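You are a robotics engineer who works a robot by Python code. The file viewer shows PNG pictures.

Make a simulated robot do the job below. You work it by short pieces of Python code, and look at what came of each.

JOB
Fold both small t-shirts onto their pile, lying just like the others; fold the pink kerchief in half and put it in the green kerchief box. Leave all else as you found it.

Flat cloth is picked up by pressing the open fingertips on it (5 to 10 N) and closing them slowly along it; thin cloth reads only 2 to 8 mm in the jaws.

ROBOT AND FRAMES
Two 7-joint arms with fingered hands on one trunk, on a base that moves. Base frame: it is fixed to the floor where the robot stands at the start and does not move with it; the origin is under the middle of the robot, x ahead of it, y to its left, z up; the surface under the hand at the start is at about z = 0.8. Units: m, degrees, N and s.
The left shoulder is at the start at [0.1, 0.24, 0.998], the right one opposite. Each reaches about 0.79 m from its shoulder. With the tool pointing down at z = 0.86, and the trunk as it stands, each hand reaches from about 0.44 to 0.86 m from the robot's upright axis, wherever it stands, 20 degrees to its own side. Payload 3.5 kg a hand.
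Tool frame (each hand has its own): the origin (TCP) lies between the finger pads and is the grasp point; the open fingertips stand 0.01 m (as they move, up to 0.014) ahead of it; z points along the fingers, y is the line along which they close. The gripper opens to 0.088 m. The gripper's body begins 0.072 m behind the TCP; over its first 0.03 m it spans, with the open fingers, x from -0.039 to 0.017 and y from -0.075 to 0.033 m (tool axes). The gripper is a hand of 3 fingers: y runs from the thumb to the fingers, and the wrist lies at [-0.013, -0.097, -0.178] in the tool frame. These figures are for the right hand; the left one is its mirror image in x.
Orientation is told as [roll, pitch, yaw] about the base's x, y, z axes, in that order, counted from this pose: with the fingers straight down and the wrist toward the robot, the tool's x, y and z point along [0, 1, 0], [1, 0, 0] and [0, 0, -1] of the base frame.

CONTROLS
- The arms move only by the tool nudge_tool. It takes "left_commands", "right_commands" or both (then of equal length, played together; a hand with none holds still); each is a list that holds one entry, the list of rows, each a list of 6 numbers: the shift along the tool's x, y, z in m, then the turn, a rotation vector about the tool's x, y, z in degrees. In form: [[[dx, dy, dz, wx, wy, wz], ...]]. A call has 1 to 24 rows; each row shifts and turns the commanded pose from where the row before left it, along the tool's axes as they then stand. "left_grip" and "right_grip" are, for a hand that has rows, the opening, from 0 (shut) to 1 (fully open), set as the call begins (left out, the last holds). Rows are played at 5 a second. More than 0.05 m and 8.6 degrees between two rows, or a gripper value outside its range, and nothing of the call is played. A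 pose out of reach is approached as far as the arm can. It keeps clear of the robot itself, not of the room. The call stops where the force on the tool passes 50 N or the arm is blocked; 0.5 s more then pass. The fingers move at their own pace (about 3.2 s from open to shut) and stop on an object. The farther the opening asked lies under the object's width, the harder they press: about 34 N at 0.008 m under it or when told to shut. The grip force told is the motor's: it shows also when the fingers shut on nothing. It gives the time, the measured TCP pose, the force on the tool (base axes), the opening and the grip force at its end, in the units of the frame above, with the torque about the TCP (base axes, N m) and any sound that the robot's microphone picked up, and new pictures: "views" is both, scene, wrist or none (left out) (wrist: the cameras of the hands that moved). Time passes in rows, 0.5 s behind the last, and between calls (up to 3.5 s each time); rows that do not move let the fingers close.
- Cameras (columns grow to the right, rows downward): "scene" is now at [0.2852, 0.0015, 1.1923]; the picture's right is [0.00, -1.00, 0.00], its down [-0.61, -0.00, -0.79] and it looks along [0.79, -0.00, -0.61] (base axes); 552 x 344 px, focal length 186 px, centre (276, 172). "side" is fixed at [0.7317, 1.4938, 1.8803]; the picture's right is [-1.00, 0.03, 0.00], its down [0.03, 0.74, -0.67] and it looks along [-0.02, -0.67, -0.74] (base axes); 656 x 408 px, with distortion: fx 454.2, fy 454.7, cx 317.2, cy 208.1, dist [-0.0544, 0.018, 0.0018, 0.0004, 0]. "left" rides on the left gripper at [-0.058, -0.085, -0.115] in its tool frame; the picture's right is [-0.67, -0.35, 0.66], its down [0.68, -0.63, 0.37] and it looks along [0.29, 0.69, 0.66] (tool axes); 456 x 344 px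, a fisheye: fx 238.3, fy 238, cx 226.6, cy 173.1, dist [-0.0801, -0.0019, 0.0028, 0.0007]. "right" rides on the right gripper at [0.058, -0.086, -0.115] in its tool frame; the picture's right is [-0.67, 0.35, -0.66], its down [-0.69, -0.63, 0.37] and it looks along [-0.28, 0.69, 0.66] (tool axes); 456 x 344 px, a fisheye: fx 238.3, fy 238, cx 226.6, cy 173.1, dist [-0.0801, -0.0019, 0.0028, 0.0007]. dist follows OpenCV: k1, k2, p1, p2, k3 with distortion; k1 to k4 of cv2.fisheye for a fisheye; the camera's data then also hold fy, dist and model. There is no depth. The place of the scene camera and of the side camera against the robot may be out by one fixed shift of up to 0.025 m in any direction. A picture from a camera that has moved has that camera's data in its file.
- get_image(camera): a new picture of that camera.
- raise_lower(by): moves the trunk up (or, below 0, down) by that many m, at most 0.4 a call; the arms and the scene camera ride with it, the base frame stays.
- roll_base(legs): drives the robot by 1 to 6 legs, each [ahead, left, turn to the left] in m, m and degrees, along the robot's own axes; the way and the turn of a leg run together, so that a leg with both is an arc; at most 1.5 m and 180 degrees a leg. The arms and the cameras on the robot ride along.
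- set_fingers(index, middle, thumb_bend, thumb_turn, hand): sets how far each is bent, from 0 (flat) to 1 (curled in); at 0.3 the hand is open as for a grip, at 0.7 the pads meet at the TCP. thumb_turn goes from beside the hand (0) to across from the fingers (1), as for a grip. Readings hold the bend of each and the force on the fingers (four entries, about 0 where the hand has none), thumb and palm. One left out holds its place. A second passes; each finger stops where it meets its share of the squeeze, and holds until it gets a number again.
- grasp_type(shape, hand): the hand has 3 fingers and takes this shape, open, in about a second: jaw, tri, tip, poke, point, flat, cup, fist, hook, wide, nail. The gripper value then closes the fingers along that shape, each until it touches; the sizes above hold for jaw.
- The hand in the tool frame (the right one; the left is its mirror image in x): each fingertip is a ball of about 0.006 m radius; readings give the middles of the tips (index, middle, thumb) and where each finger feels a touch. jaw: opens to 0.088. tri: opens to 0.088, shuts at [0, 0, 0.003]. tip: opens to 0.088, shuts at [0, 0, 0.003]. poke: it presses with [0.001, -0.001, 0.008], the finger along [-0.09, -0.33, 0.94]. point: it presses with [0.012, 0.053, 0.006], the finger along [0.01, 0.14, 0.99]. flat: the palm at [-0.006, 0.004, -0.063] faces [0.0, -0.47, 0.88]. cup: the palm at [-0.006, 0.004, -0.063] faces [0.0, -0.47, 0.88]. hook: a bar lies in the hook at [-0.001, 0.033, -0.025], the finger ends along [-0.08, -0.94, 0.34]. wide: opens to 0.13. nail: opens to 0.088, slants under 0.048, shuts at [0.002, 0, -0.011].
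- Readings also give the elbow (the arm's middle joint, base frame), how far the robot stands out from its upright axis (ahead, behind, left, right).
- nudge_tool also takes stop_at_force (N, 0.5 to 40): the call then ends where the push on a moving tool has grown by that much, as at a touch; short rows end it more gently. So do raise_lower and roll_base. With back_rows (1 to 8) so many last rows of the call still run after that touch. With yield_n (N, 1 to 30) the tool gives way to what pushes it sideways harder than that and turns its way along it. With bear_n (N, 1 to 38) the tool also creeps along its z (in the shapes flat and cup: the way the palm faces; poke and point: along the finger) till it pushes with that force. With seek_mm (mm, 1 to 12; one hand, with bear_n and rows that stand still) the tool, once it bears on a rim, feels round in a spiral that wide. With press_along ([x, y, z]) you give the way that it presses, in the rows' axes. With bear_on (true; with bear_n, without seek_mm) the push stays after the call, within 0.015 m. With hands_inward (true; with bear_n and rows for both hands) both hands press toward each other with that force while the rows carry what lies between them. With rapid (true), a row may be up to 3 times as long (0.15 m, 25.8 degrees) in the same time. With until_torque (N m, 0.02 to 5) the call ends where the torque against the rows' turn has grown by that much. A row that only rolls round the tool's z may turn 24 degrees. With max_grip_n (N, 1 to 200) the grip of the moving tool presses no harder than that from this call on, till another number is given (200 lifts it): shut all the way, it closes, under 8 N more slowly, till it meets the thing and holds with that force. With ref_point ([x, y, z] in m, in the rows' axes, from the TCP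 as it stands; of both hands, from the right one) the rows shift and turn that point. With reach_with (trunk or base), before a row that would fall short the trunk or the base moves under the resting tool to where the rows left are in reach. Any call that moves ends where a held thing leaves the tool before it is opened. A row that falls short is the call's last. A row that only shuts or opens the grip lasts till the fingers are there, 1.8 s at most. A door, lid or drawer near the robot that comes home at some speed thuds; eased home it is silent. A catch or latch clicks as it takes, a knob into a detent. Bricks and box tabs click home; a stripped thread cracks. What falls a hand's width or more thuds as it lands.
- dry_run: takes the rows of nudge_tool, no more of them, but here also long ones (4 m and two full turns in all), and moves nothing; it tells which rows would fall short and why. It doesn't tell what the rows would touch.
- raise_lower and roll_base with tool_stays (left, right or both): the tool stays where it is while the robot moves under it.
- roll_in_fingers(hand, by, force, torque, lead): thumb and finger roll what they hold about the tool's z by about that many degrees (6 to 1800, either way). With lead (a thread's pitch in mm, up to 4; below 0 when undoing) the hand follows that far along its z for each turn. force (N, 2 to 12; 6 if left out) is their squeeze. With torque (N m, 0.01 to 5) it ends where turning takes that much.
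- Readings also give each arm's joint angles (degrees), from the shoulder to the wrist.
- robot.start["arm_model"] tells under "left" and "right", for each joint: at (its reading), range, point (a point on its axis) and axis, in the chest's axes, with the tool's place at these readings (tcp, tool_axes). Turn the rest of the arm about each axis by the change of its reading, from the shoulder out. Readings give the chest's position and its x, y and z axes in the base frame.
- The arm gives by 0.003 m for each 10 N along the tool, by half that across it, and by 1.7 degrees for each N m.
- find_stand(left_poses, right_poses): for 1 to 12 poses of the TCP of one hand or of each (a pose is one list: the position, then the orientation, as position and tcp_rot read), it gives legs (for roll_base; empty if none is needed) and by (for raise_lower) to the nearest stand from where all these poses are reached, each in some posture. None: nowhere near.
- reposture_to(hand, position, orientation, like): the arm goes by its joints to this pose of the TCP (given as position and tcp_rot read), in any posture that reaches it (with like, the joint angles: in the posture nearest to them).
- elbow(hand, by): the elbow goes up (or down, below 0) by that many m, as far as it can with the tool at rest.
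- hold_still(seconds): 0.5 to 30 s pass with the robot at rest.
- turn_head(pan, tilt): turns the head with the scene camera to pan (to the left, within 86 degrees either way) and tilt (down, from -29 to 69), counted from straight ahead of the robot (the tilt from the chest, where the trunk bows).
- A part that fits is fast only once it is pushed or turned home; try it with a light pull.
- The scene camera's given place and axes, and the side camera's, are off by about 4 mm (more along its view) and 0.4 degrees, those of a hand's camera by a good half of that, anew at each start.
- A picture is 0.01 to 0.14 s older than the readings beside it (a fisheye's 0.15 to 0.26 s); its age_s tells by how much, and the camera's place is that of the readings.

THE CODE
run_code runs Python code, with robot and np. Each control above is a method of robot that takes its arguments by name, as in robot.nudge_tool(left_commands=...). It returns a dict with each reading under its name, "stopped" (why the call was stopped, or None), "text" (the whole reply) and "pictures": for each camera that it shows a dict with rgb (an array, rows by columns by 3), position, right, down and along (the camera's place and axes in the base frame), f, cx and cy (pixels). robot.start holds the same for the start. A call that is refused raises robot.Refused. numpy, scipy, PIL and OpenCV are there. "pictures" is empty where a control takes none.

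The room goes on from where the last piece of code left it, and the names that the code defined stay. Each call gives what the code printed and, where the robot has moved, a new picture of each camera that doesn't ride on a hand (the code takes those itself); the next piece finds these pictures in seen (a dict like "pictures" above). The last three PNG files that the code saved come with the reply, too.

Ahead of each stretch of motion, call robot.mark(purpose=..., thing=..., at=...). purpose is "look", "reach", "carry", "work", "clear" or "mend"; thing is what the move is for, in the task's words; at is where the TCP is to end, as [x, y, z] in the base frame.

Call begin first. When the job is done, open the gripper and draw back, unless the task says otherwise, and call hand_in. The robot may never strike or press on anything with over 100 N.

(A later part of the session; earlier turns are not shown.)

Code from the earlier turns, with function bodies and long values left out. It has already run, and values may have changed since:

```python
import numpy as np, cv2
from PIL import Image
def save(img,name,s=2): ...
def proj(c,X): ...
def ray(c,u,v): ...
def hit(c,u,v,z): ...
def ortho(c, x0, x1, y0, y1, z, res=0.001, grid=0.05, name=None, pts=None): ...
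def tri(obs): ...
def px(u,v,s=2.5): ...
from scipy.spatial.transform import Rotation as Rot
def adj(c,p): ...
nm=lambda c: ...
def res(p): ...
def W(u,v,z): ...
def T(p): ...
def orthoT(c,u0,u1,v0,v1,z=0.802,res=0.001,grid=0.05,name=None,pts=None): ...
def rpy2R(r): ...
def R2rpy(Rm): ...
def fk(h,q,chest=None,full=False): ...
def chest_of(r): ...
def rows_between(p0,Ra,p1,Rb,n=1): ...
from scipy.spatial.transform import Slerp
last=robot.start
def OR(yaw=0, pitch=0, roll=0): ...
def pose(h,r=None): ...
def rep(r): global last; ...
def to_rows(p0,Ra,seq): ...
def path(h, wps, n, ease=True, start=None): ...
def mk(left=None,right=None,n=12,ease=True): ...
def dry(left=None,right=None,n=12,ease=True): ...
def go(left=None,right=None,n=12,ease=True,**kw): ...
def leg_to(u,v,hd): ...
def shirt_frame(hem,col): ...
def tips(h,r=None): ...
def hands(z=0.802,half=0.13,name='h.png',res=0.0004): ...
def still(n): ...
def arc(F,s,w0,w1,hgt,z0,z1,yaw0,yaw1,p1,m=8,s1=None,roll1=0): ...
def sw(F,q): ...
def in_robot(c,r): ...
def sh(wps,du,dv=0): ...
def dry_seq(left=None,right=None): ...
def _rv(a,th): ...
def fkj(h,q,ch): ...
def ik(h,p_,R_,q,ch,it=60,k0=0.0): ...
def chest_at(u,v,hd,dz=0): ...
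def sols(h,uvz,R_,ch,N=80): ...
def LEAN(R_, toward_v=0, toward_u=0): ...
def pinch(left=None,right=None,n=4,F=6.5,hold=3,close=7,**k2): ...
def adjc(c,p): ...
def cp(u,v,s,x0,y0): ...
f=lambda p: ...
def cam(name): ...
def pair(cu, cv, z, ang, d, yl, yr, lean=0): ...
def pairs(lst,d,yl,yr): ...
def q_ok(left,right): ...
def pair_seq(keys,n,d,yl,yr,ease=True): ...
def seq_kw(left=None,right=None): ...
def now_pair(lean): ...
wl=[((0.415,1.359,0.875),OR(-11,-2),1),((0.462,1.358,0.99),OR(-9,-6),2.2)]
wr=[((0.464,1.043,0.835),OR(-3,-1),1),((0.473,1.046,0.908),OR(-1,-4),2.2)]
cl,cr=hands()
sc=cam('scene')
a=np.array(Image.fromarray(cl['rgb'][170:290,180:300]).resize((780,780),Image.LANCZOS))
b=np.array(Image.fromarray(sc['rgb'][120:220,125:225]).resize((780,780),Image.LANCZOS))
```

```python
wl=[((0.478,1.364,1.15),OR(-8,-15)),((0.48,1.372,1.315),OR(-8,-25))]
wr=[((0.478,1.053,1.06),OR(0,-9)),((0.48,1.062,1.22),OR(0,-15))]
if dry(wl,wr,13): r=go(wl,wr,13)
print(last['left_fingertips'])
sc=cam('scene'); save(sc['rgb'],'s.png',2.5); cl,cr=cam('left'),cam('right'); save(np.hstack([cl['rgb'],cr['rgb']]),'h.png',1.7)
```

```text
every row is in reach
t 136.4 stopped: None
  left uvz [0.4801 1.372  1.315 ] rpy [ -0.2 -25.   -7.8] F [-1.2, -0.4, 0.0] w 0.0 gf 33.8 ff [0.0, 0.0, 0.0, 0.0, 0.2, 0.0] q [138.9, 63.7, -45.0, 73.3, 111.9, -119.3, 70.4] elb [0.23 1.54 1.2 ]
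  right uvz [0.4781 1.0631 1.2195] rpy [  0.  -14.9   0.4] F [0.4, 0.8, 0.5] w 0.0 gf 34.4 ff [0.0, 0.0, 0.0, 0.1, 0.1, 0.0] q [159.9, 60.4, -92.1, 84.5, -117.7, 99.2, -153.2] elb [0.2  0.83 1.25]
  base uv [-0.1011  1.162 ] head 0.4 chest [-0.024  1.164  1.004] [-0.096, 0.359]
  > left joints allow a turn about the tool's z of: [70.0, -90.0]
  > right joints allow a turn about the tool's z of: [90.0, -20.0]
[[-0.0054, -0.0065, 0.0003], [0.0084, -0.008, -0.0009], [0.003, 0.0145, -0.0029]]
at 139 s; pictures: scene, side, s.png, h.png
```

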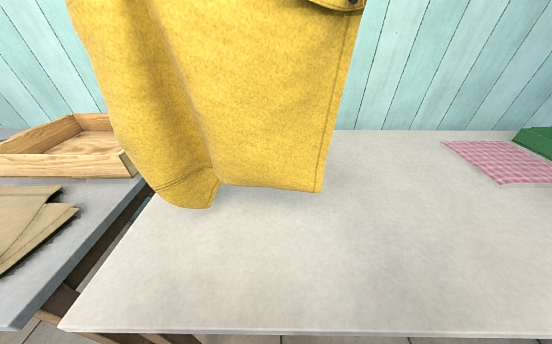

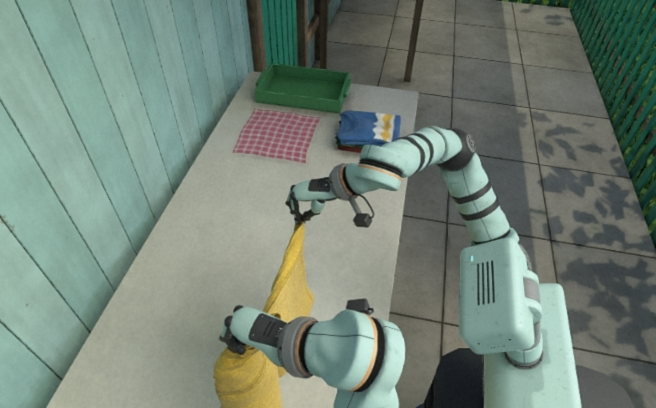

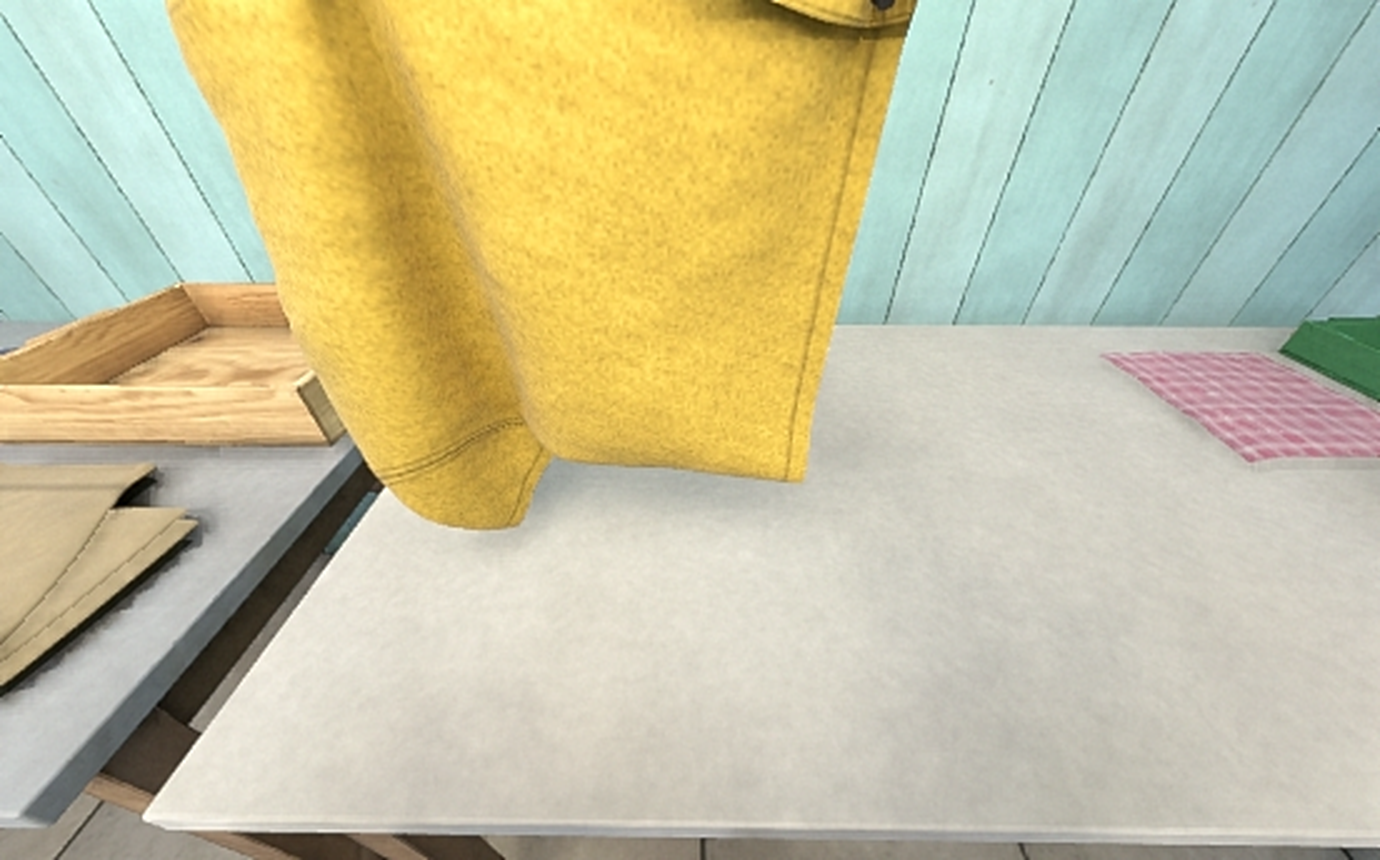

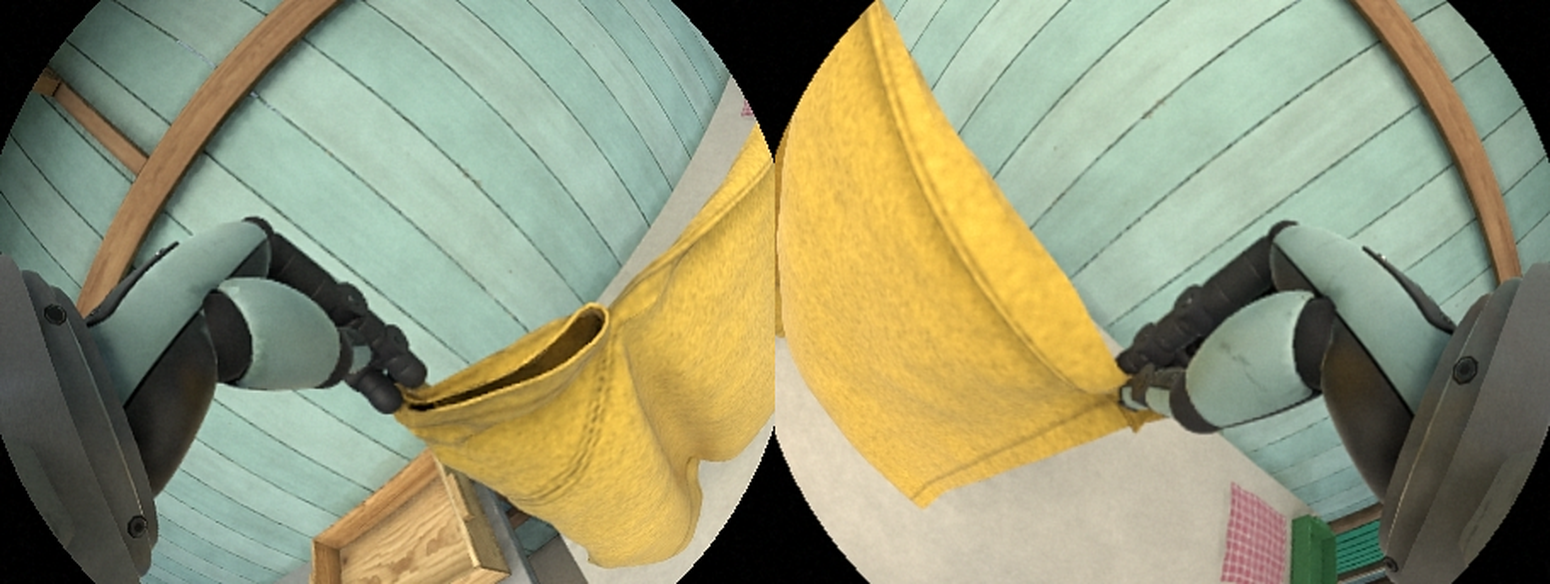

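```python
for o in([(sc,)+px(803,482),(cr,)+px(920-775,507,1.7)],[(sc,)+px(550,458),(cl,)+px(700,460,1.7)],[(sc,)+px(519,524),(cl,)+px(703,503,1.7)]):
    X,e=tri(o); print(T(X).round(3),e)
print(T(hit(sc,*px(480,530),0.802)))
print(q_ok([((0.48,1.372,1.35),OR(-8,-28))],[((0.478,1.063,1.22),OR(0,-15))]))
```

```text
[0.451 1.06  0.93 ] [array([-0.1,  0.1]), array([0.1, 0. ])]
[0.521 1.281 0.894] [array([ 1.5, -1. ]), array([-0.3,  1.9])]
[0.483 1.31  0.843] [array([ 1.7, -1.3]), array([-0.4,  2. ])]
[0.50538205 1.37226691 0.802     ]
(True, 'every row is in reach')
at 143 s; pictures: scene, side
```

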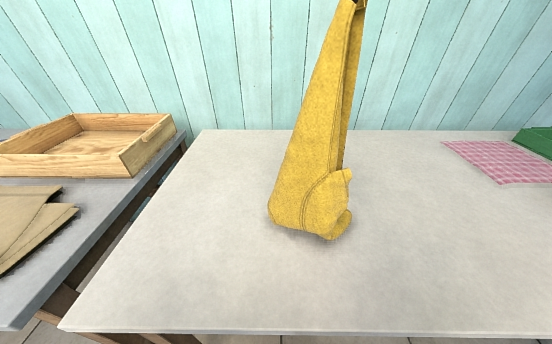

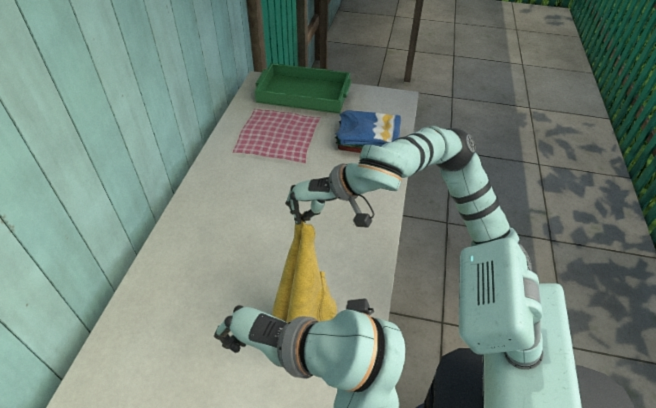

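```python
sc=cam('scene'); sd=cam('side'); cl,cr=cam('left'),cam('right')
save(sc['rgb'][0:260,230:400],'s.png',4.5); save(sd['rgb'][170:360,220:400],'o.png',5.5); save(np.hstack([cl['rgb'],cr['rgb']]),'h.png',1.8)
```

```text
at 143 s; pictures: s.png, o.png, h.png
```

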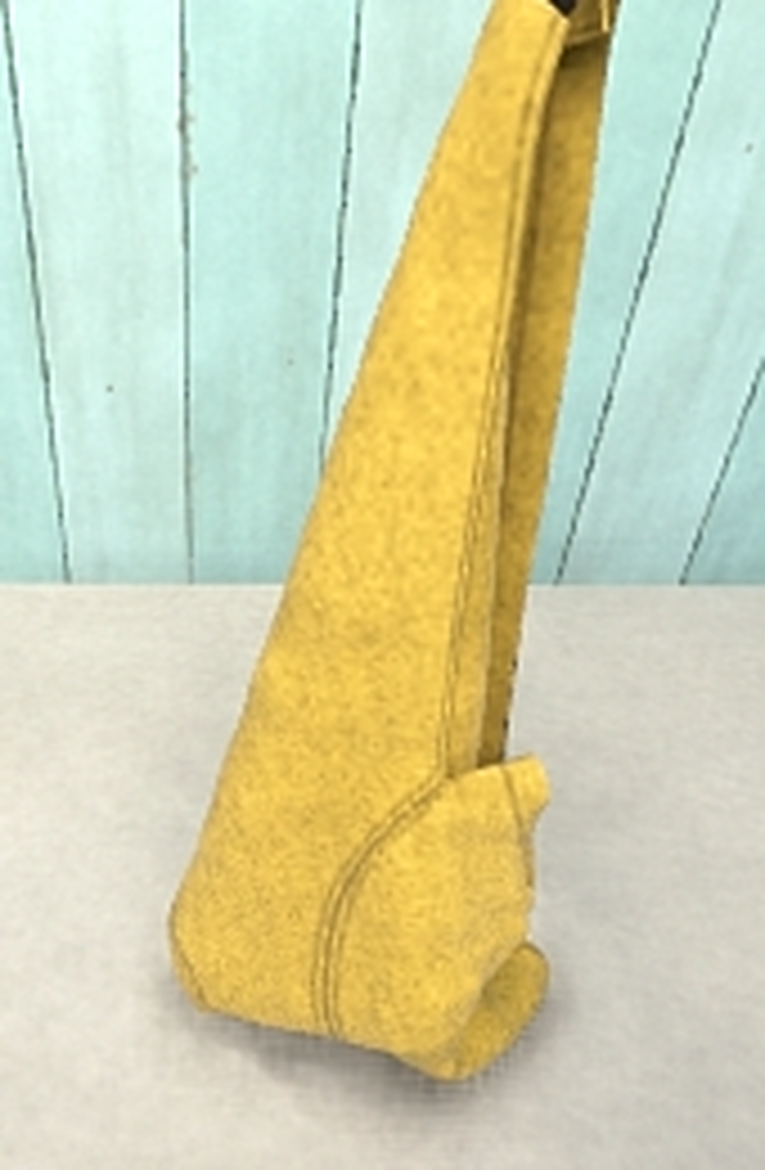

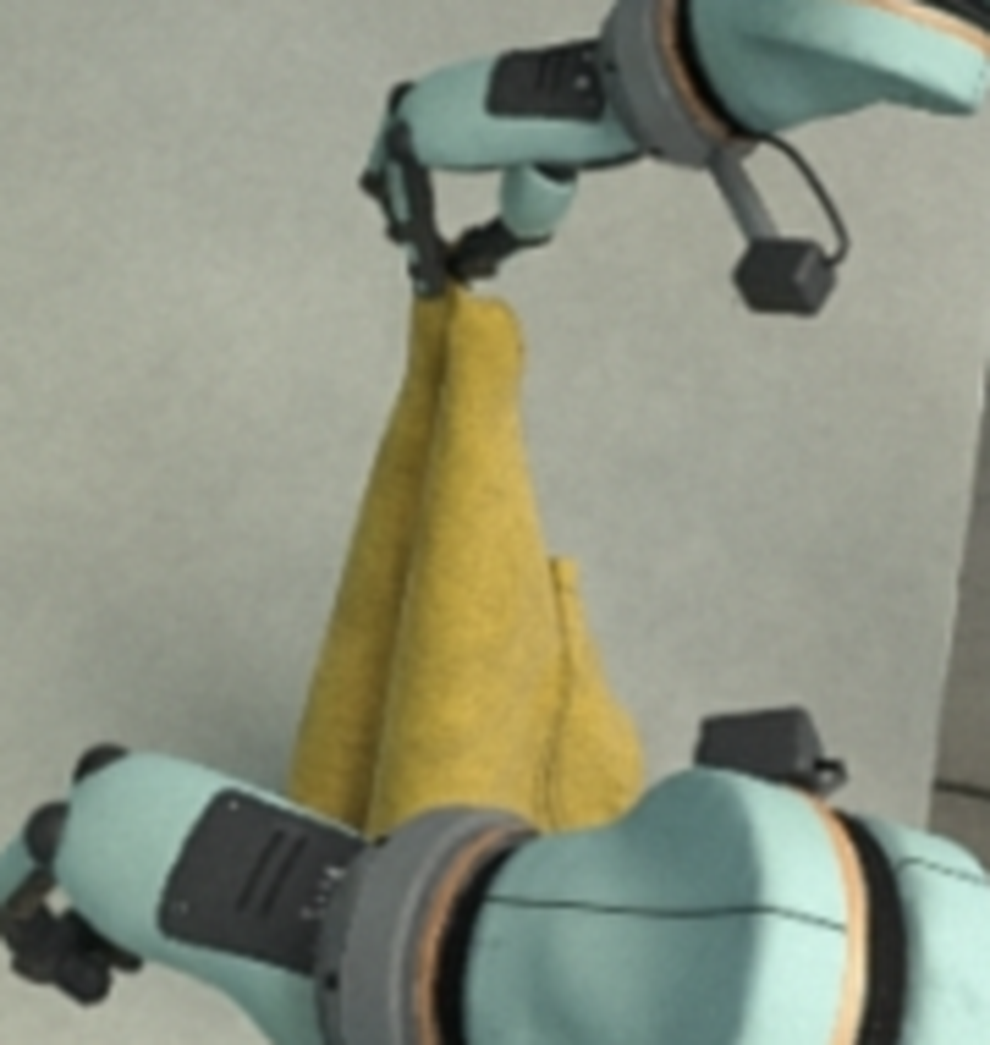

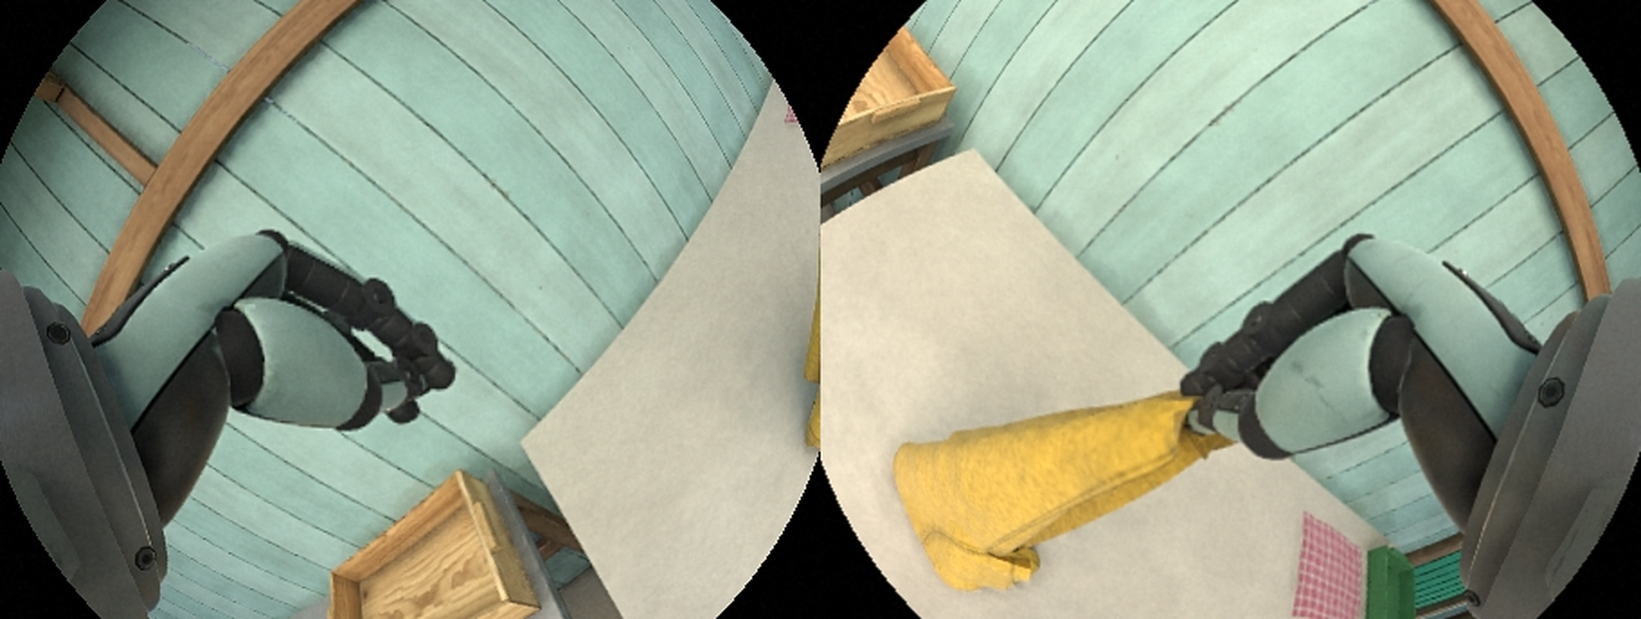

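```python
def crop(c,box,s,name=None,pts=None,grid=20):
    x0,y0,x1,y1=box; im=np.array(Image.fromarray(c['rgb'][y0:y1,x0:x1]).resize((int((x1-x0)*s),int((y1-y0)*s)),Image.BICUBIC))
    for x in range((x0//grid+1)*grid,x1,grid): cv2.line(im,(int((x+.5-x0)*s),0),(int((x+.5-x0)*s),8),(255,0,0),1); cv2.putText(im,str(x),(int((x+.5-x0)*s)-12,20),0,0.4,(255,0,0),1)
    for y in range((y0//grid+1)*grid,y1,grid): cv2.line(im,(0,int((y+.5-y0)*s)),(8,int((y+.5-y0)*s)),(255,0,0),1); cv2.putText(im,str(y),(10,int((y+.5-y0)*s)+4),0,0.4,(255,0,0),1)
    if pts is not None:
        for q in proj(c,np.array(pts)): 
            if q[0]>-100: cv2.circle(im,(int((q[0]+.5-x0)*s),int((q[1]+.5-y0)*s)),4,(255,0,255),1)
    if name: Image.fromarray(im).save(name)
    return im
crop(sc,(255,140,370,250),8,'s.png',grid=10); crop(cr,(30,230,150,340),8,'h.png',grid=10)
for nm_,o in[('armpit',[(sc,)+cp(440,775,4.5,230,0),(cr,)+px(990-820,553,1.8)]),('cuff low corner',[(sc,)+cp(535,760,4.5,230,0),(sd,)+cp(565,560,5.5,220,170)]),('cuff low corner',[(sc,)+cp(535,760,4.5,230,0),(cr,)+px(1028-820,555,1.8)]),('shoulder',[(sc,)+cp(330,1032,4.5,230,0),(cr,)+px(925-820,545,1.8)])]:
    X,e=tri(o); print(nm_,T(X).round(3),e)
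```

```text
armpit [0.434 1.058 0.995] [array([2.3, 0.1]), array([-2.1, -2. ])]
cuff low corner [0.439 1.027 0.997] [array([-1.5,  0.7]), array([ 0.2, -1.1])]
cuff low corner [0.453 1.022 0.988] [array([-1.9,  0. ]), array([1.6, 1.6])]
shoulder [0.419 1.09  0.853] [array([0.9, 0.2]), array([-0.7, -0.8])]
at 143 s; pictures: s.png, h.png
```

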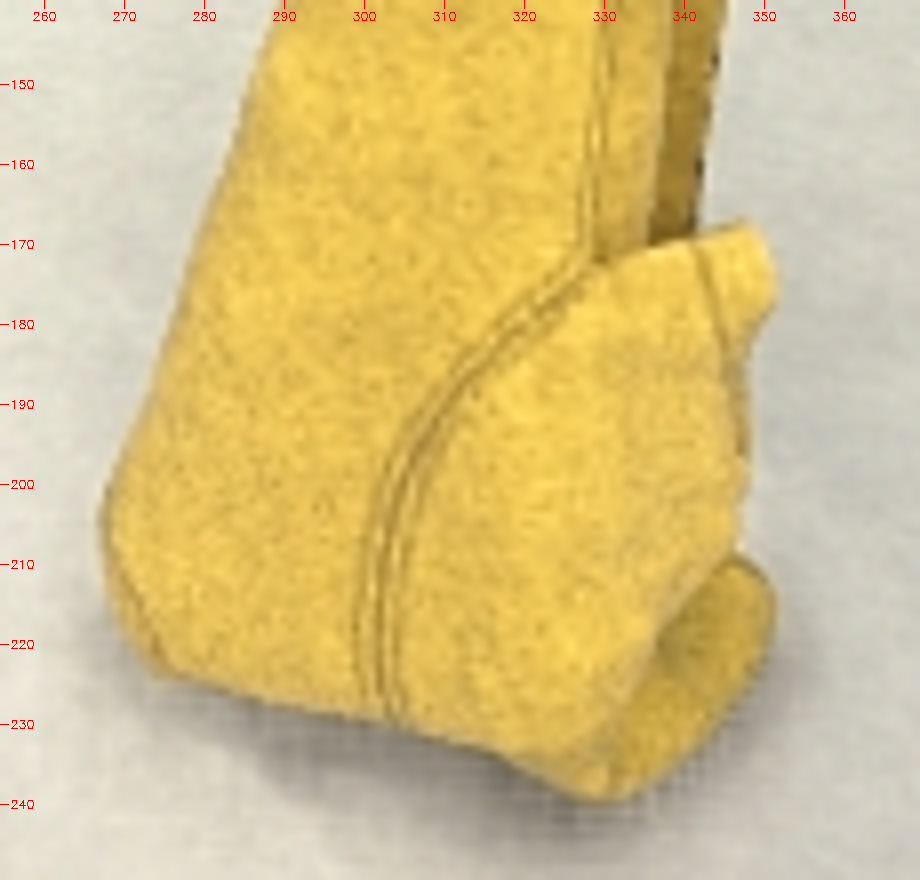

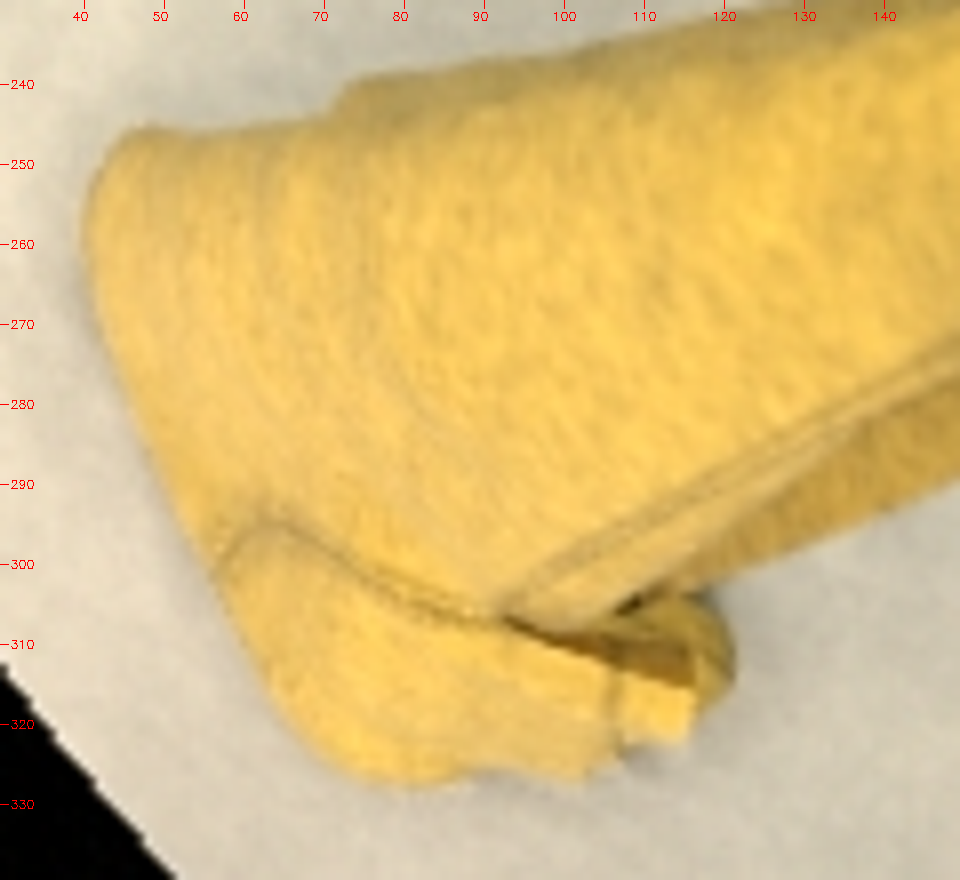

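```python
for z in(1.30,1.26,1.22):
  for yaw in(-110,-90):
    for (u,v) in((0.48,1.063),(0.45,1.0),(0.5,0.98)):
      res_=[]
      for lu,lv in((-15,0),(-30,0),(-30,-20),(-45,-25),(-15,-25)):
        R1=LEAN(OR(yaw),lv,lu); Rm=Slerp([0,1],Rot.from_matrix([pose('right')[1],R1]))([0.33,0.66]).as_matrix()
        p0=T(pose('right')[0]); p1=np.array([u,v,z])
        ok,t=q_ok(None,[(tuple(p0+(p1-p0)*.33),Rm[0]),(tuple(p0+(p1-p0)*.66),Rm[1]),(tuple(p1),R1)])
        res_.append((lu,lv) if ok else t[44:62])
      print(z,yaw,u,v,res_)
```

```text
1.3 -110 0.48 1.063 ['he arm is stretche', 'oint 6 at its end ', 'oint 6 at its end ', (-45, -25), ': joint 7 at its e']
1.3 -110 0.45 1.0 ['oint 1, 6 at its e', 'oint 1, 6 at its e', 'oint 1, 6 at its e', (-45, -25), 'oint 1, 3, 6 at it']
1.3 -110 0.5 0.98 ['oint 3 at its end ', 'he arm is stretche', 'he arm is stretche', (-45, -25), 'he arm is stretche']
1.3 -90 0.48 1.063 ['he arm is stretche', 'oint 1 at its end ', (-30, -20), (-45, -25), 'he arm is stretche']
1.3 -90 0.45 1.0 ['oint 1, 6 at its e', 'oint 1, 5, 6 at it', (-30, -20), (-45, -25), 'oint 1, 6 at its e']
1.3 -90 0.5 0.98 ['he arm is stretche', (-30, 0), (-30, -20), (-45, -25), 'he arm is stretche']
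1.26 -110 0.48 1.063 ['oint 3, 6 at its e', 'oint 3, 6 at its e', (-30, -20), (-45, -25), 'oint 3, 6 at its e']
1.26 -110 0.45 1.0 ['oint 1, 6 at its e', 'oint 1, 6 at its e', (-30, -20), (-45, -25), 'oint 1, 6 at its e']
1.26 -110 0.5 0.98 ['oint 3, 6 at its e', (-30, 0), (-30, -20), (-45, -25), 'oint 3, 6 at its e']
1.26 -90 0.48 1.063 ['oint 3, 6 at its e', (-30, 0), (-30, -20), (-45, -25), (-15, -25)]
1.26 -90 0.45 1.0 ['oint 1, 6 at its e', (-30, 0), (-30, -20), (-45, -25), (-15, -25)]
1.26 -90 0.5 0.98 [(-15, 0), (-30, 0), (-30, -20), (-45, -25), (-15, -25)]
1.22 -110 0.48 1.063 ['oint 3, 6 at its e', (-30, 0), (-30, -20), (-45, -25), 'oint 3, 6 at its e']
1.22 -110 0.45 1.0 ['oint 1, 6 at its e', (-30, 0), (-30, -20), (-45, -25), (-15, -25)]
1.22 -110 0.5 0.98 ['oint 3, 6 at its e', (-30, 0), (-30, -20), (-45, -25), 'oint 3, 6 at its e']
1.22 -90 0.48 1.063 [(-15, 0), (-30, 0), (-30, -20), (-45, -25), (-15, -25)]
1.22 -90 0.45 1.0 [(-15, 0), (-30, 0), (-30, -20), (-45, -25), (-15, -25)]
1.22 -90 0.5 0.98 [(-15, 0), (-30, 0), (-30, -20), (-45, -25), (-15, -25)]
at 143 s; pictures: scene, side
```

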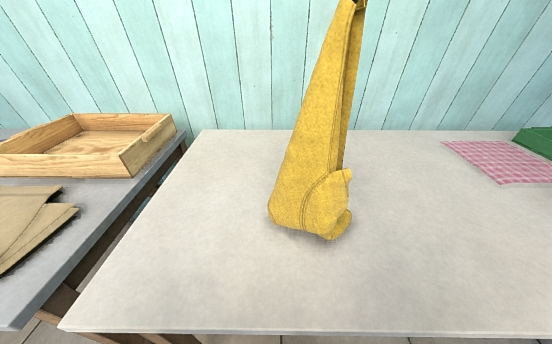

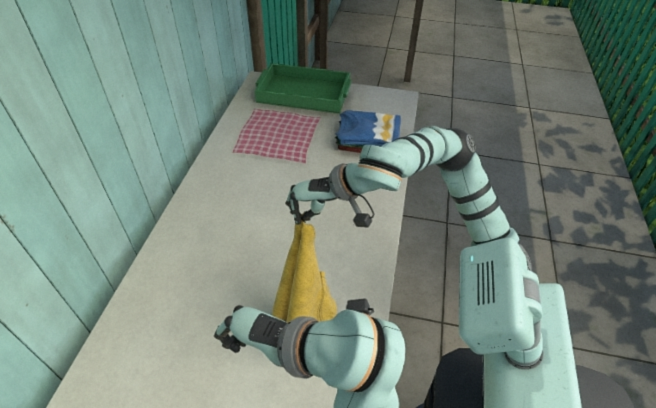

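```python
wr=[((0.49,1.055,1.275),LEAN(OR(-35),-8,-23)),((0.50,1.045,1.30),LEAN(OR(-92),-20,-30))]
wl=[((0.44,1.33,1.16),LEAN(OR(-30),0,-25)),((0.39,1.24,1.02),LEAN(OR(-55),0,-30))]
if dry(wl,wr,18):
    robot.mark(purpose='mend',thing='yellow t-shirt, take the slipped sleeve again',at=[float(x) for x in W(0.45,1.1,0.98)])
    r=go(wl,wr,18,left_grip=0.6)
print(last['right_fingertips'])
sc=cam('scene'); sd=cam('side'); cl,cr=cam('left'),cam('right')
crop(sc,(220,0,400,250),4.5,'s.png'); crop(sd,(220,150,400,340),5.5,'o.png'); save(np.hstack([cl['rgb'],cr['rgb']]),'h.png',1.8)
```

```text
right hand would fall short: row 18 (row 18: the arm is stretched; short by 0.003 m and 3.0 degrees; the last pose is in reach with the trunk moved by 0.1 m; with reach_with the robot looks for a place from which the rows are in reach)
[[0.0042, 0.0004, 0.0019], [-0.0101, 0.0021, 0.004], [-0.002, -0.0085, 0.0017]]
at 143 s; pictures: scene, side, s.png, o.png, h.png
```

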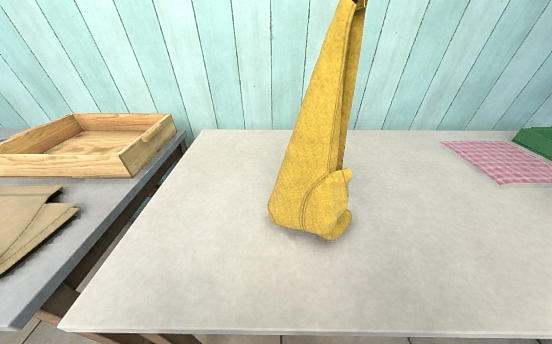

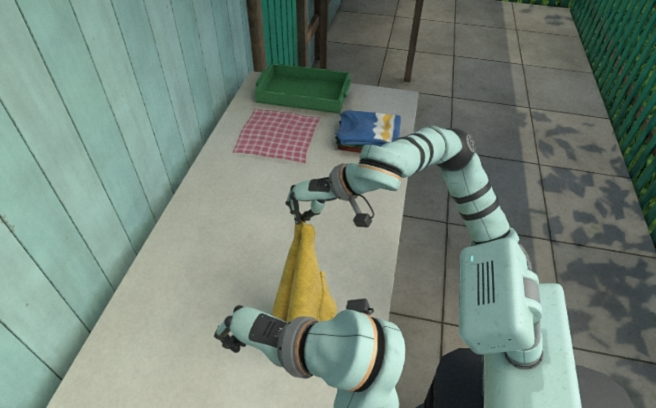

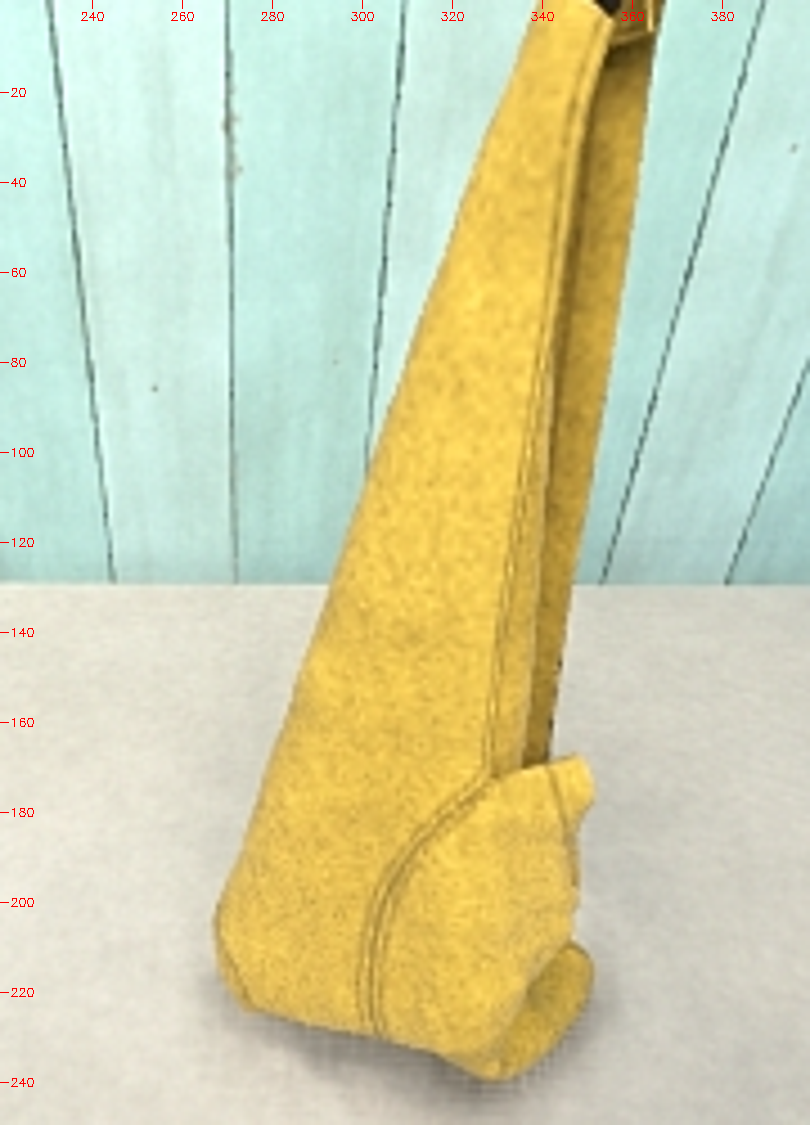

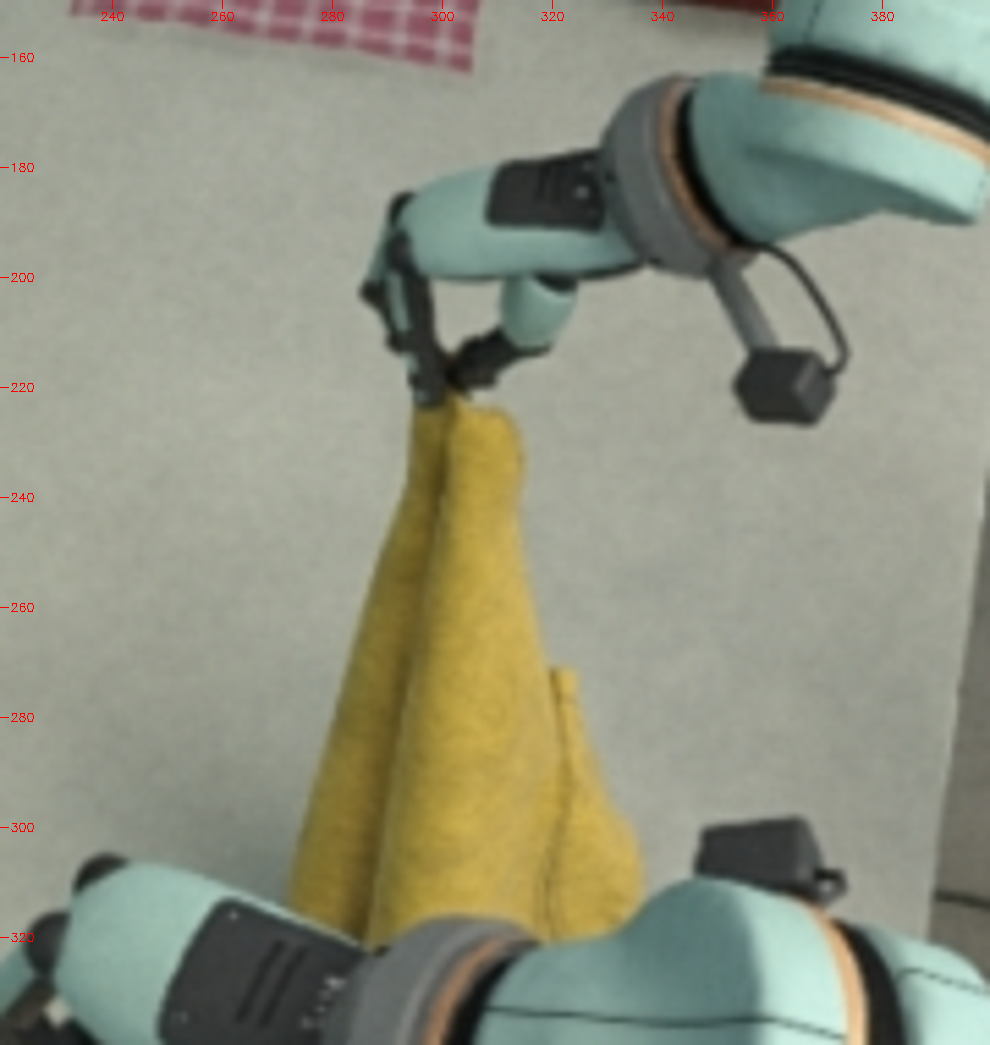

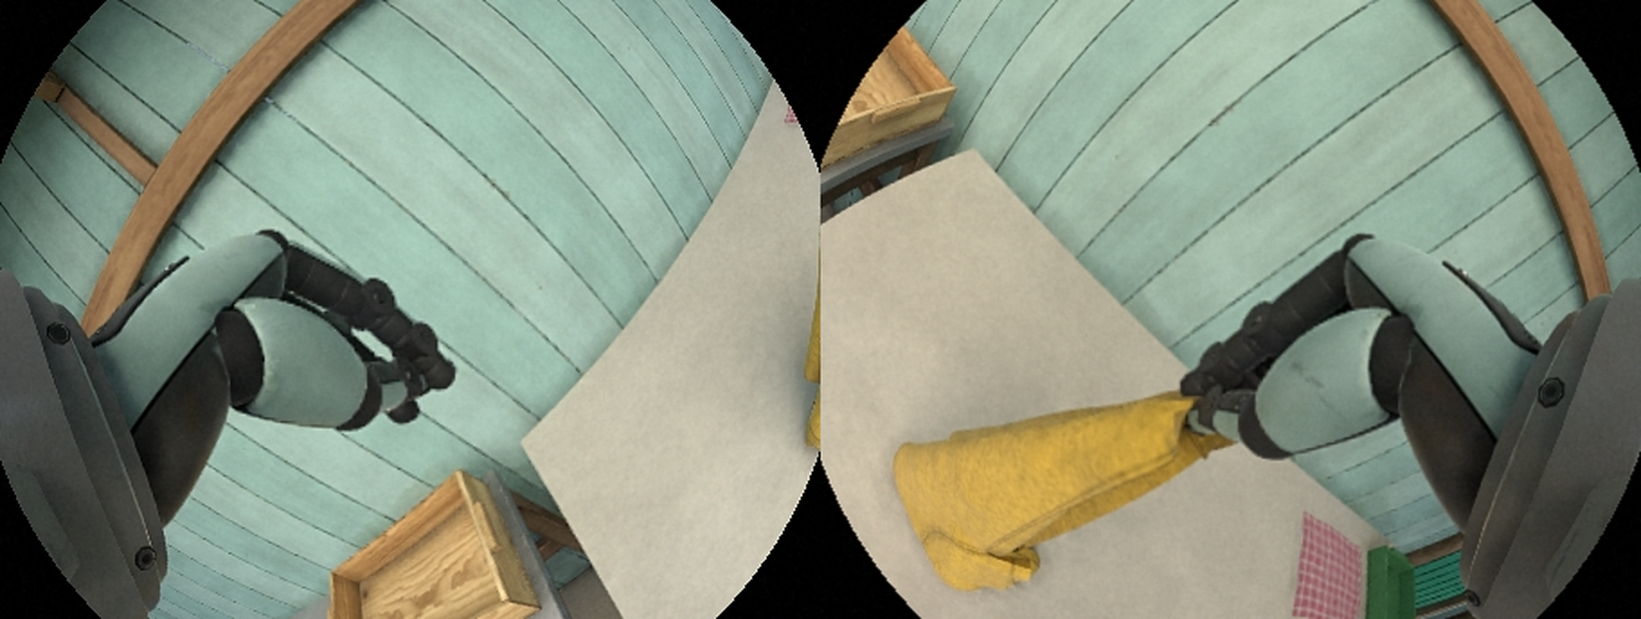

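```python
wr=[((0.485,1.055,1.27),LEAN(OR(-35),-8,-24)),((0.49,1.04,1.29),LEAN(OR(-92),-21,-32))]
if dry(wl,wr,18):
    robot.mark(purpose='mend',thing='yellow t-shirt, take the slipped sleeve again',at=[float(x) for x in W(0.45,1.1,0.98)])
    r=go(wl,wr,18,left_grip=0.6)
    print(last['right_fingertips'])
    sc=cam('scene'); sd=cam('side'); cl,cr=cam('left'),cam('right')
    crop(sc,(220,0,400,250),4.5,'s.png'); crop(sd,(220,150,400,340),5.5,'o.png'); save(np.hstack([cl['rgb'],cr['rgb']]),'h.png',1.8)
```

```text
every row is in reach
t 148.0 stopped: None
  left uvz [0.3896 1.2411 1.0199] rpy [ 25.2 -16.5 -58.7] F [-1.2, -0.3, 2.0] w 0.0524 gf 0.1 ff [0.0, 0.0, 0.0, 0.0, 0.0, 0.0] q [99.0, 67.9, -37.7, 135.3, 96.0, -91.6, 56.8] elb [0.26 1.59 1.05]
  right uvz [0.4895 1.0393 1.2899] rpy [ 33.2  20.7 -85.6] F [-0.6, 0.2, -0.3] w 0.0 gf 33.6 ff [0.0, 0.0, 0.0, 0.0, 0.1, 0.0] q [166.9, 38.8, -106.4, 40.4, -130.0, 143.5, -109.3] elb [0.19 0.94 1.28]
  base uv [-0.1011  1.162 ] head 0.4 chest [-0.024  1.164  1.003] [-0.096, 0.359]
  > left joints allow a turn about the tool's z of: [100.0, -70.0]
  > right joints allow a turn about the tool's z of: [10.0, -120.0]
[[0.0049, -0.0009, 0.0018], [-0.0097, 0.0033, 0.0039], [-0.0032, -0.0058, 0.0016]]
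at 149 s; pictures: scene, side, s.png, o.png, h.png
```

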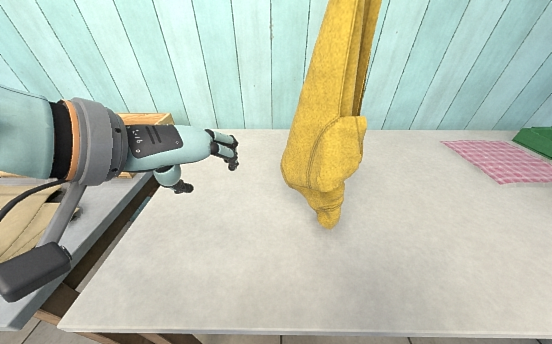

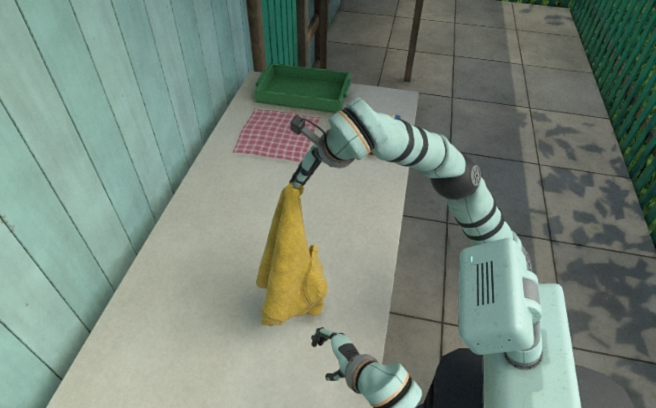

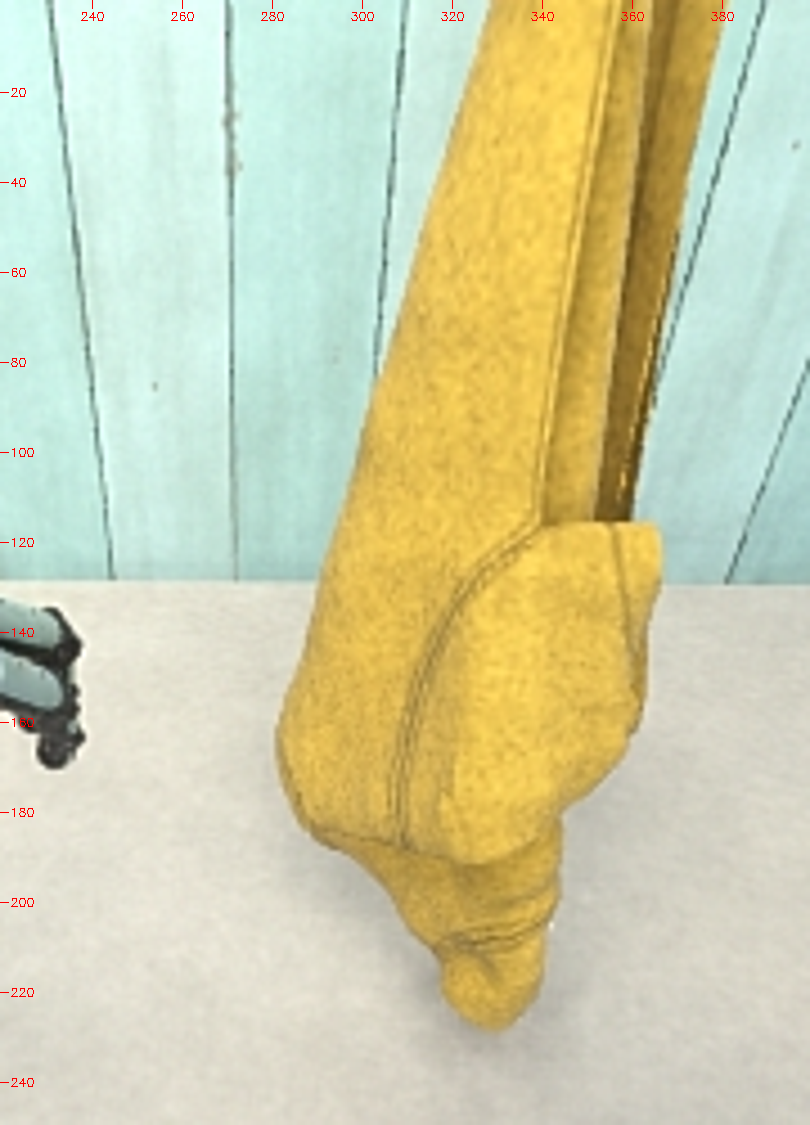

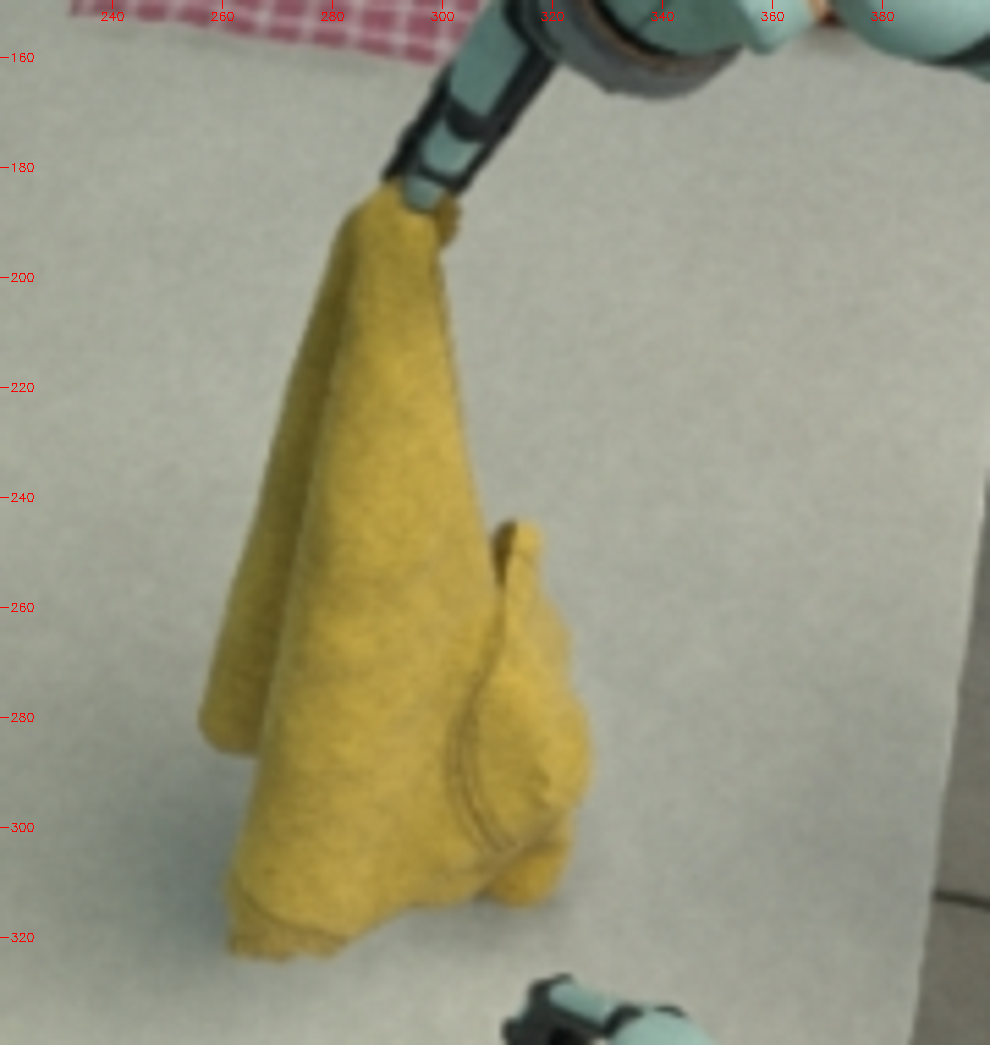

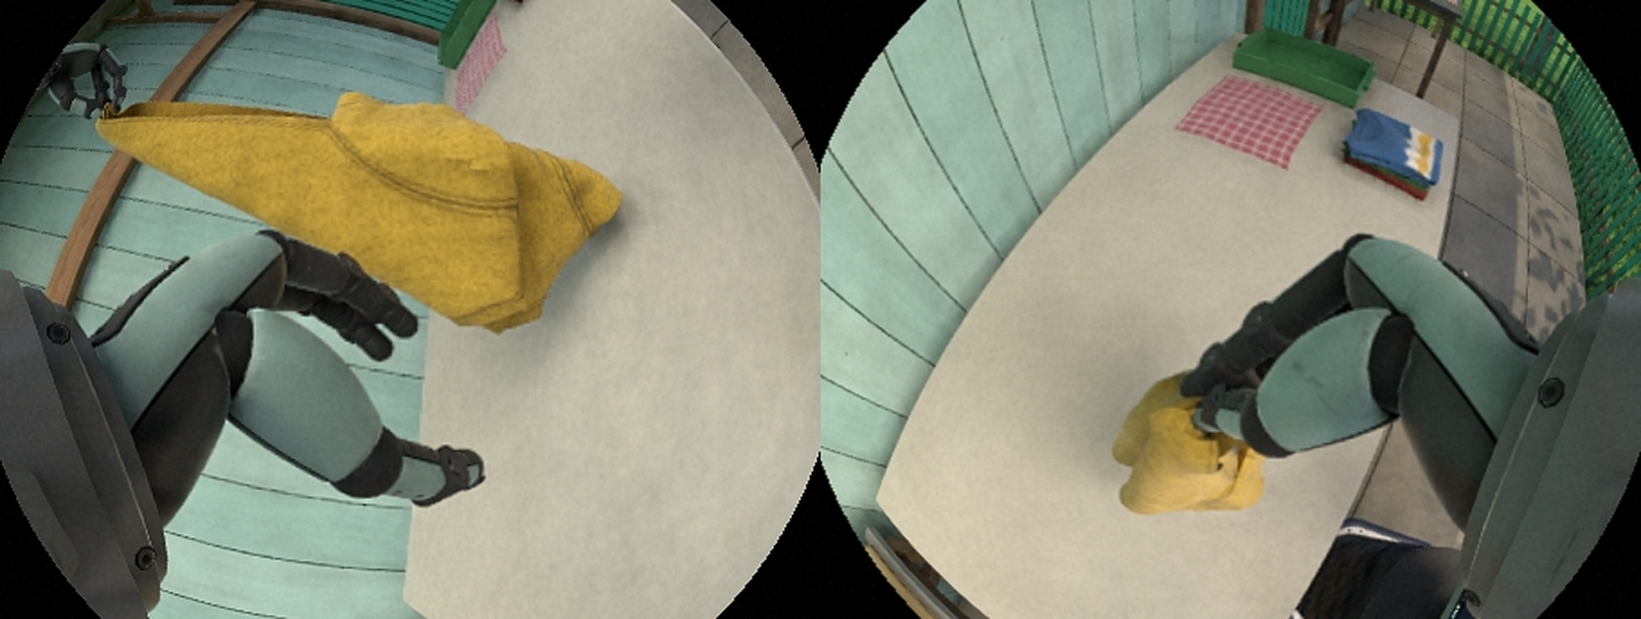

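```python
crop(cl,(170,30,360,200),6,'h.png',grid=10); crop(cr,(150,190,270,300),8,'o.png',grid=10); crop(sc,(280,105,380,235),8,'s.png',grid=10)
for nm_,o in[('armpit',[(sc,339.5,115.5),(cl,)+px(331,120,1.8),(sd,311,260)]),('cuff low corner',[(sc,365,116),(cl,)+px(345,93,1.8),(sd,315,245)]),('shoulder',[(sc,309,187),(cl,)+px(518,207,1.8),(sd,312,304)]),('sleeve B low',[(sc,329,228),(cl,)+px(622,195,1.8),(sd,315,314)]),('collar',[(sc,289,184),(cl,)+px(520,315,1.8),(sd,283,321)])]:
    X,e=tri(o); print(nm_,T(X).round(3),e)
```

```text
armpit [0.456 1.057 1.081] [array([-1.7,  1.5]), array([-0.5,  2.5]), array([ 1.5, -2.1])]
cuff low corner [0.458 1.017 1.08 ] [array([-1. ,  1.5]), array([-1. ,  1.1]), array([ 0.7, -1.1])]
shoulder [0.451 1.086 0.94 ] [array([-0.7,  1.1]), array([-0.7,  0.4]), array([-0. , -0.9])]
sleeve B low [0.45  1.028 0.814] [array([-1.9, -0.2]), array([1.8, 5.9]), array([ 2.7, -4.8])]
collar [0.518 1.124 0.893] [array([-2.4, -0.9]), array([ 2.3, -5.3]), array([-1.3,  0.3])]
at 149 s; pictures: h.png, o.png, s.png
```

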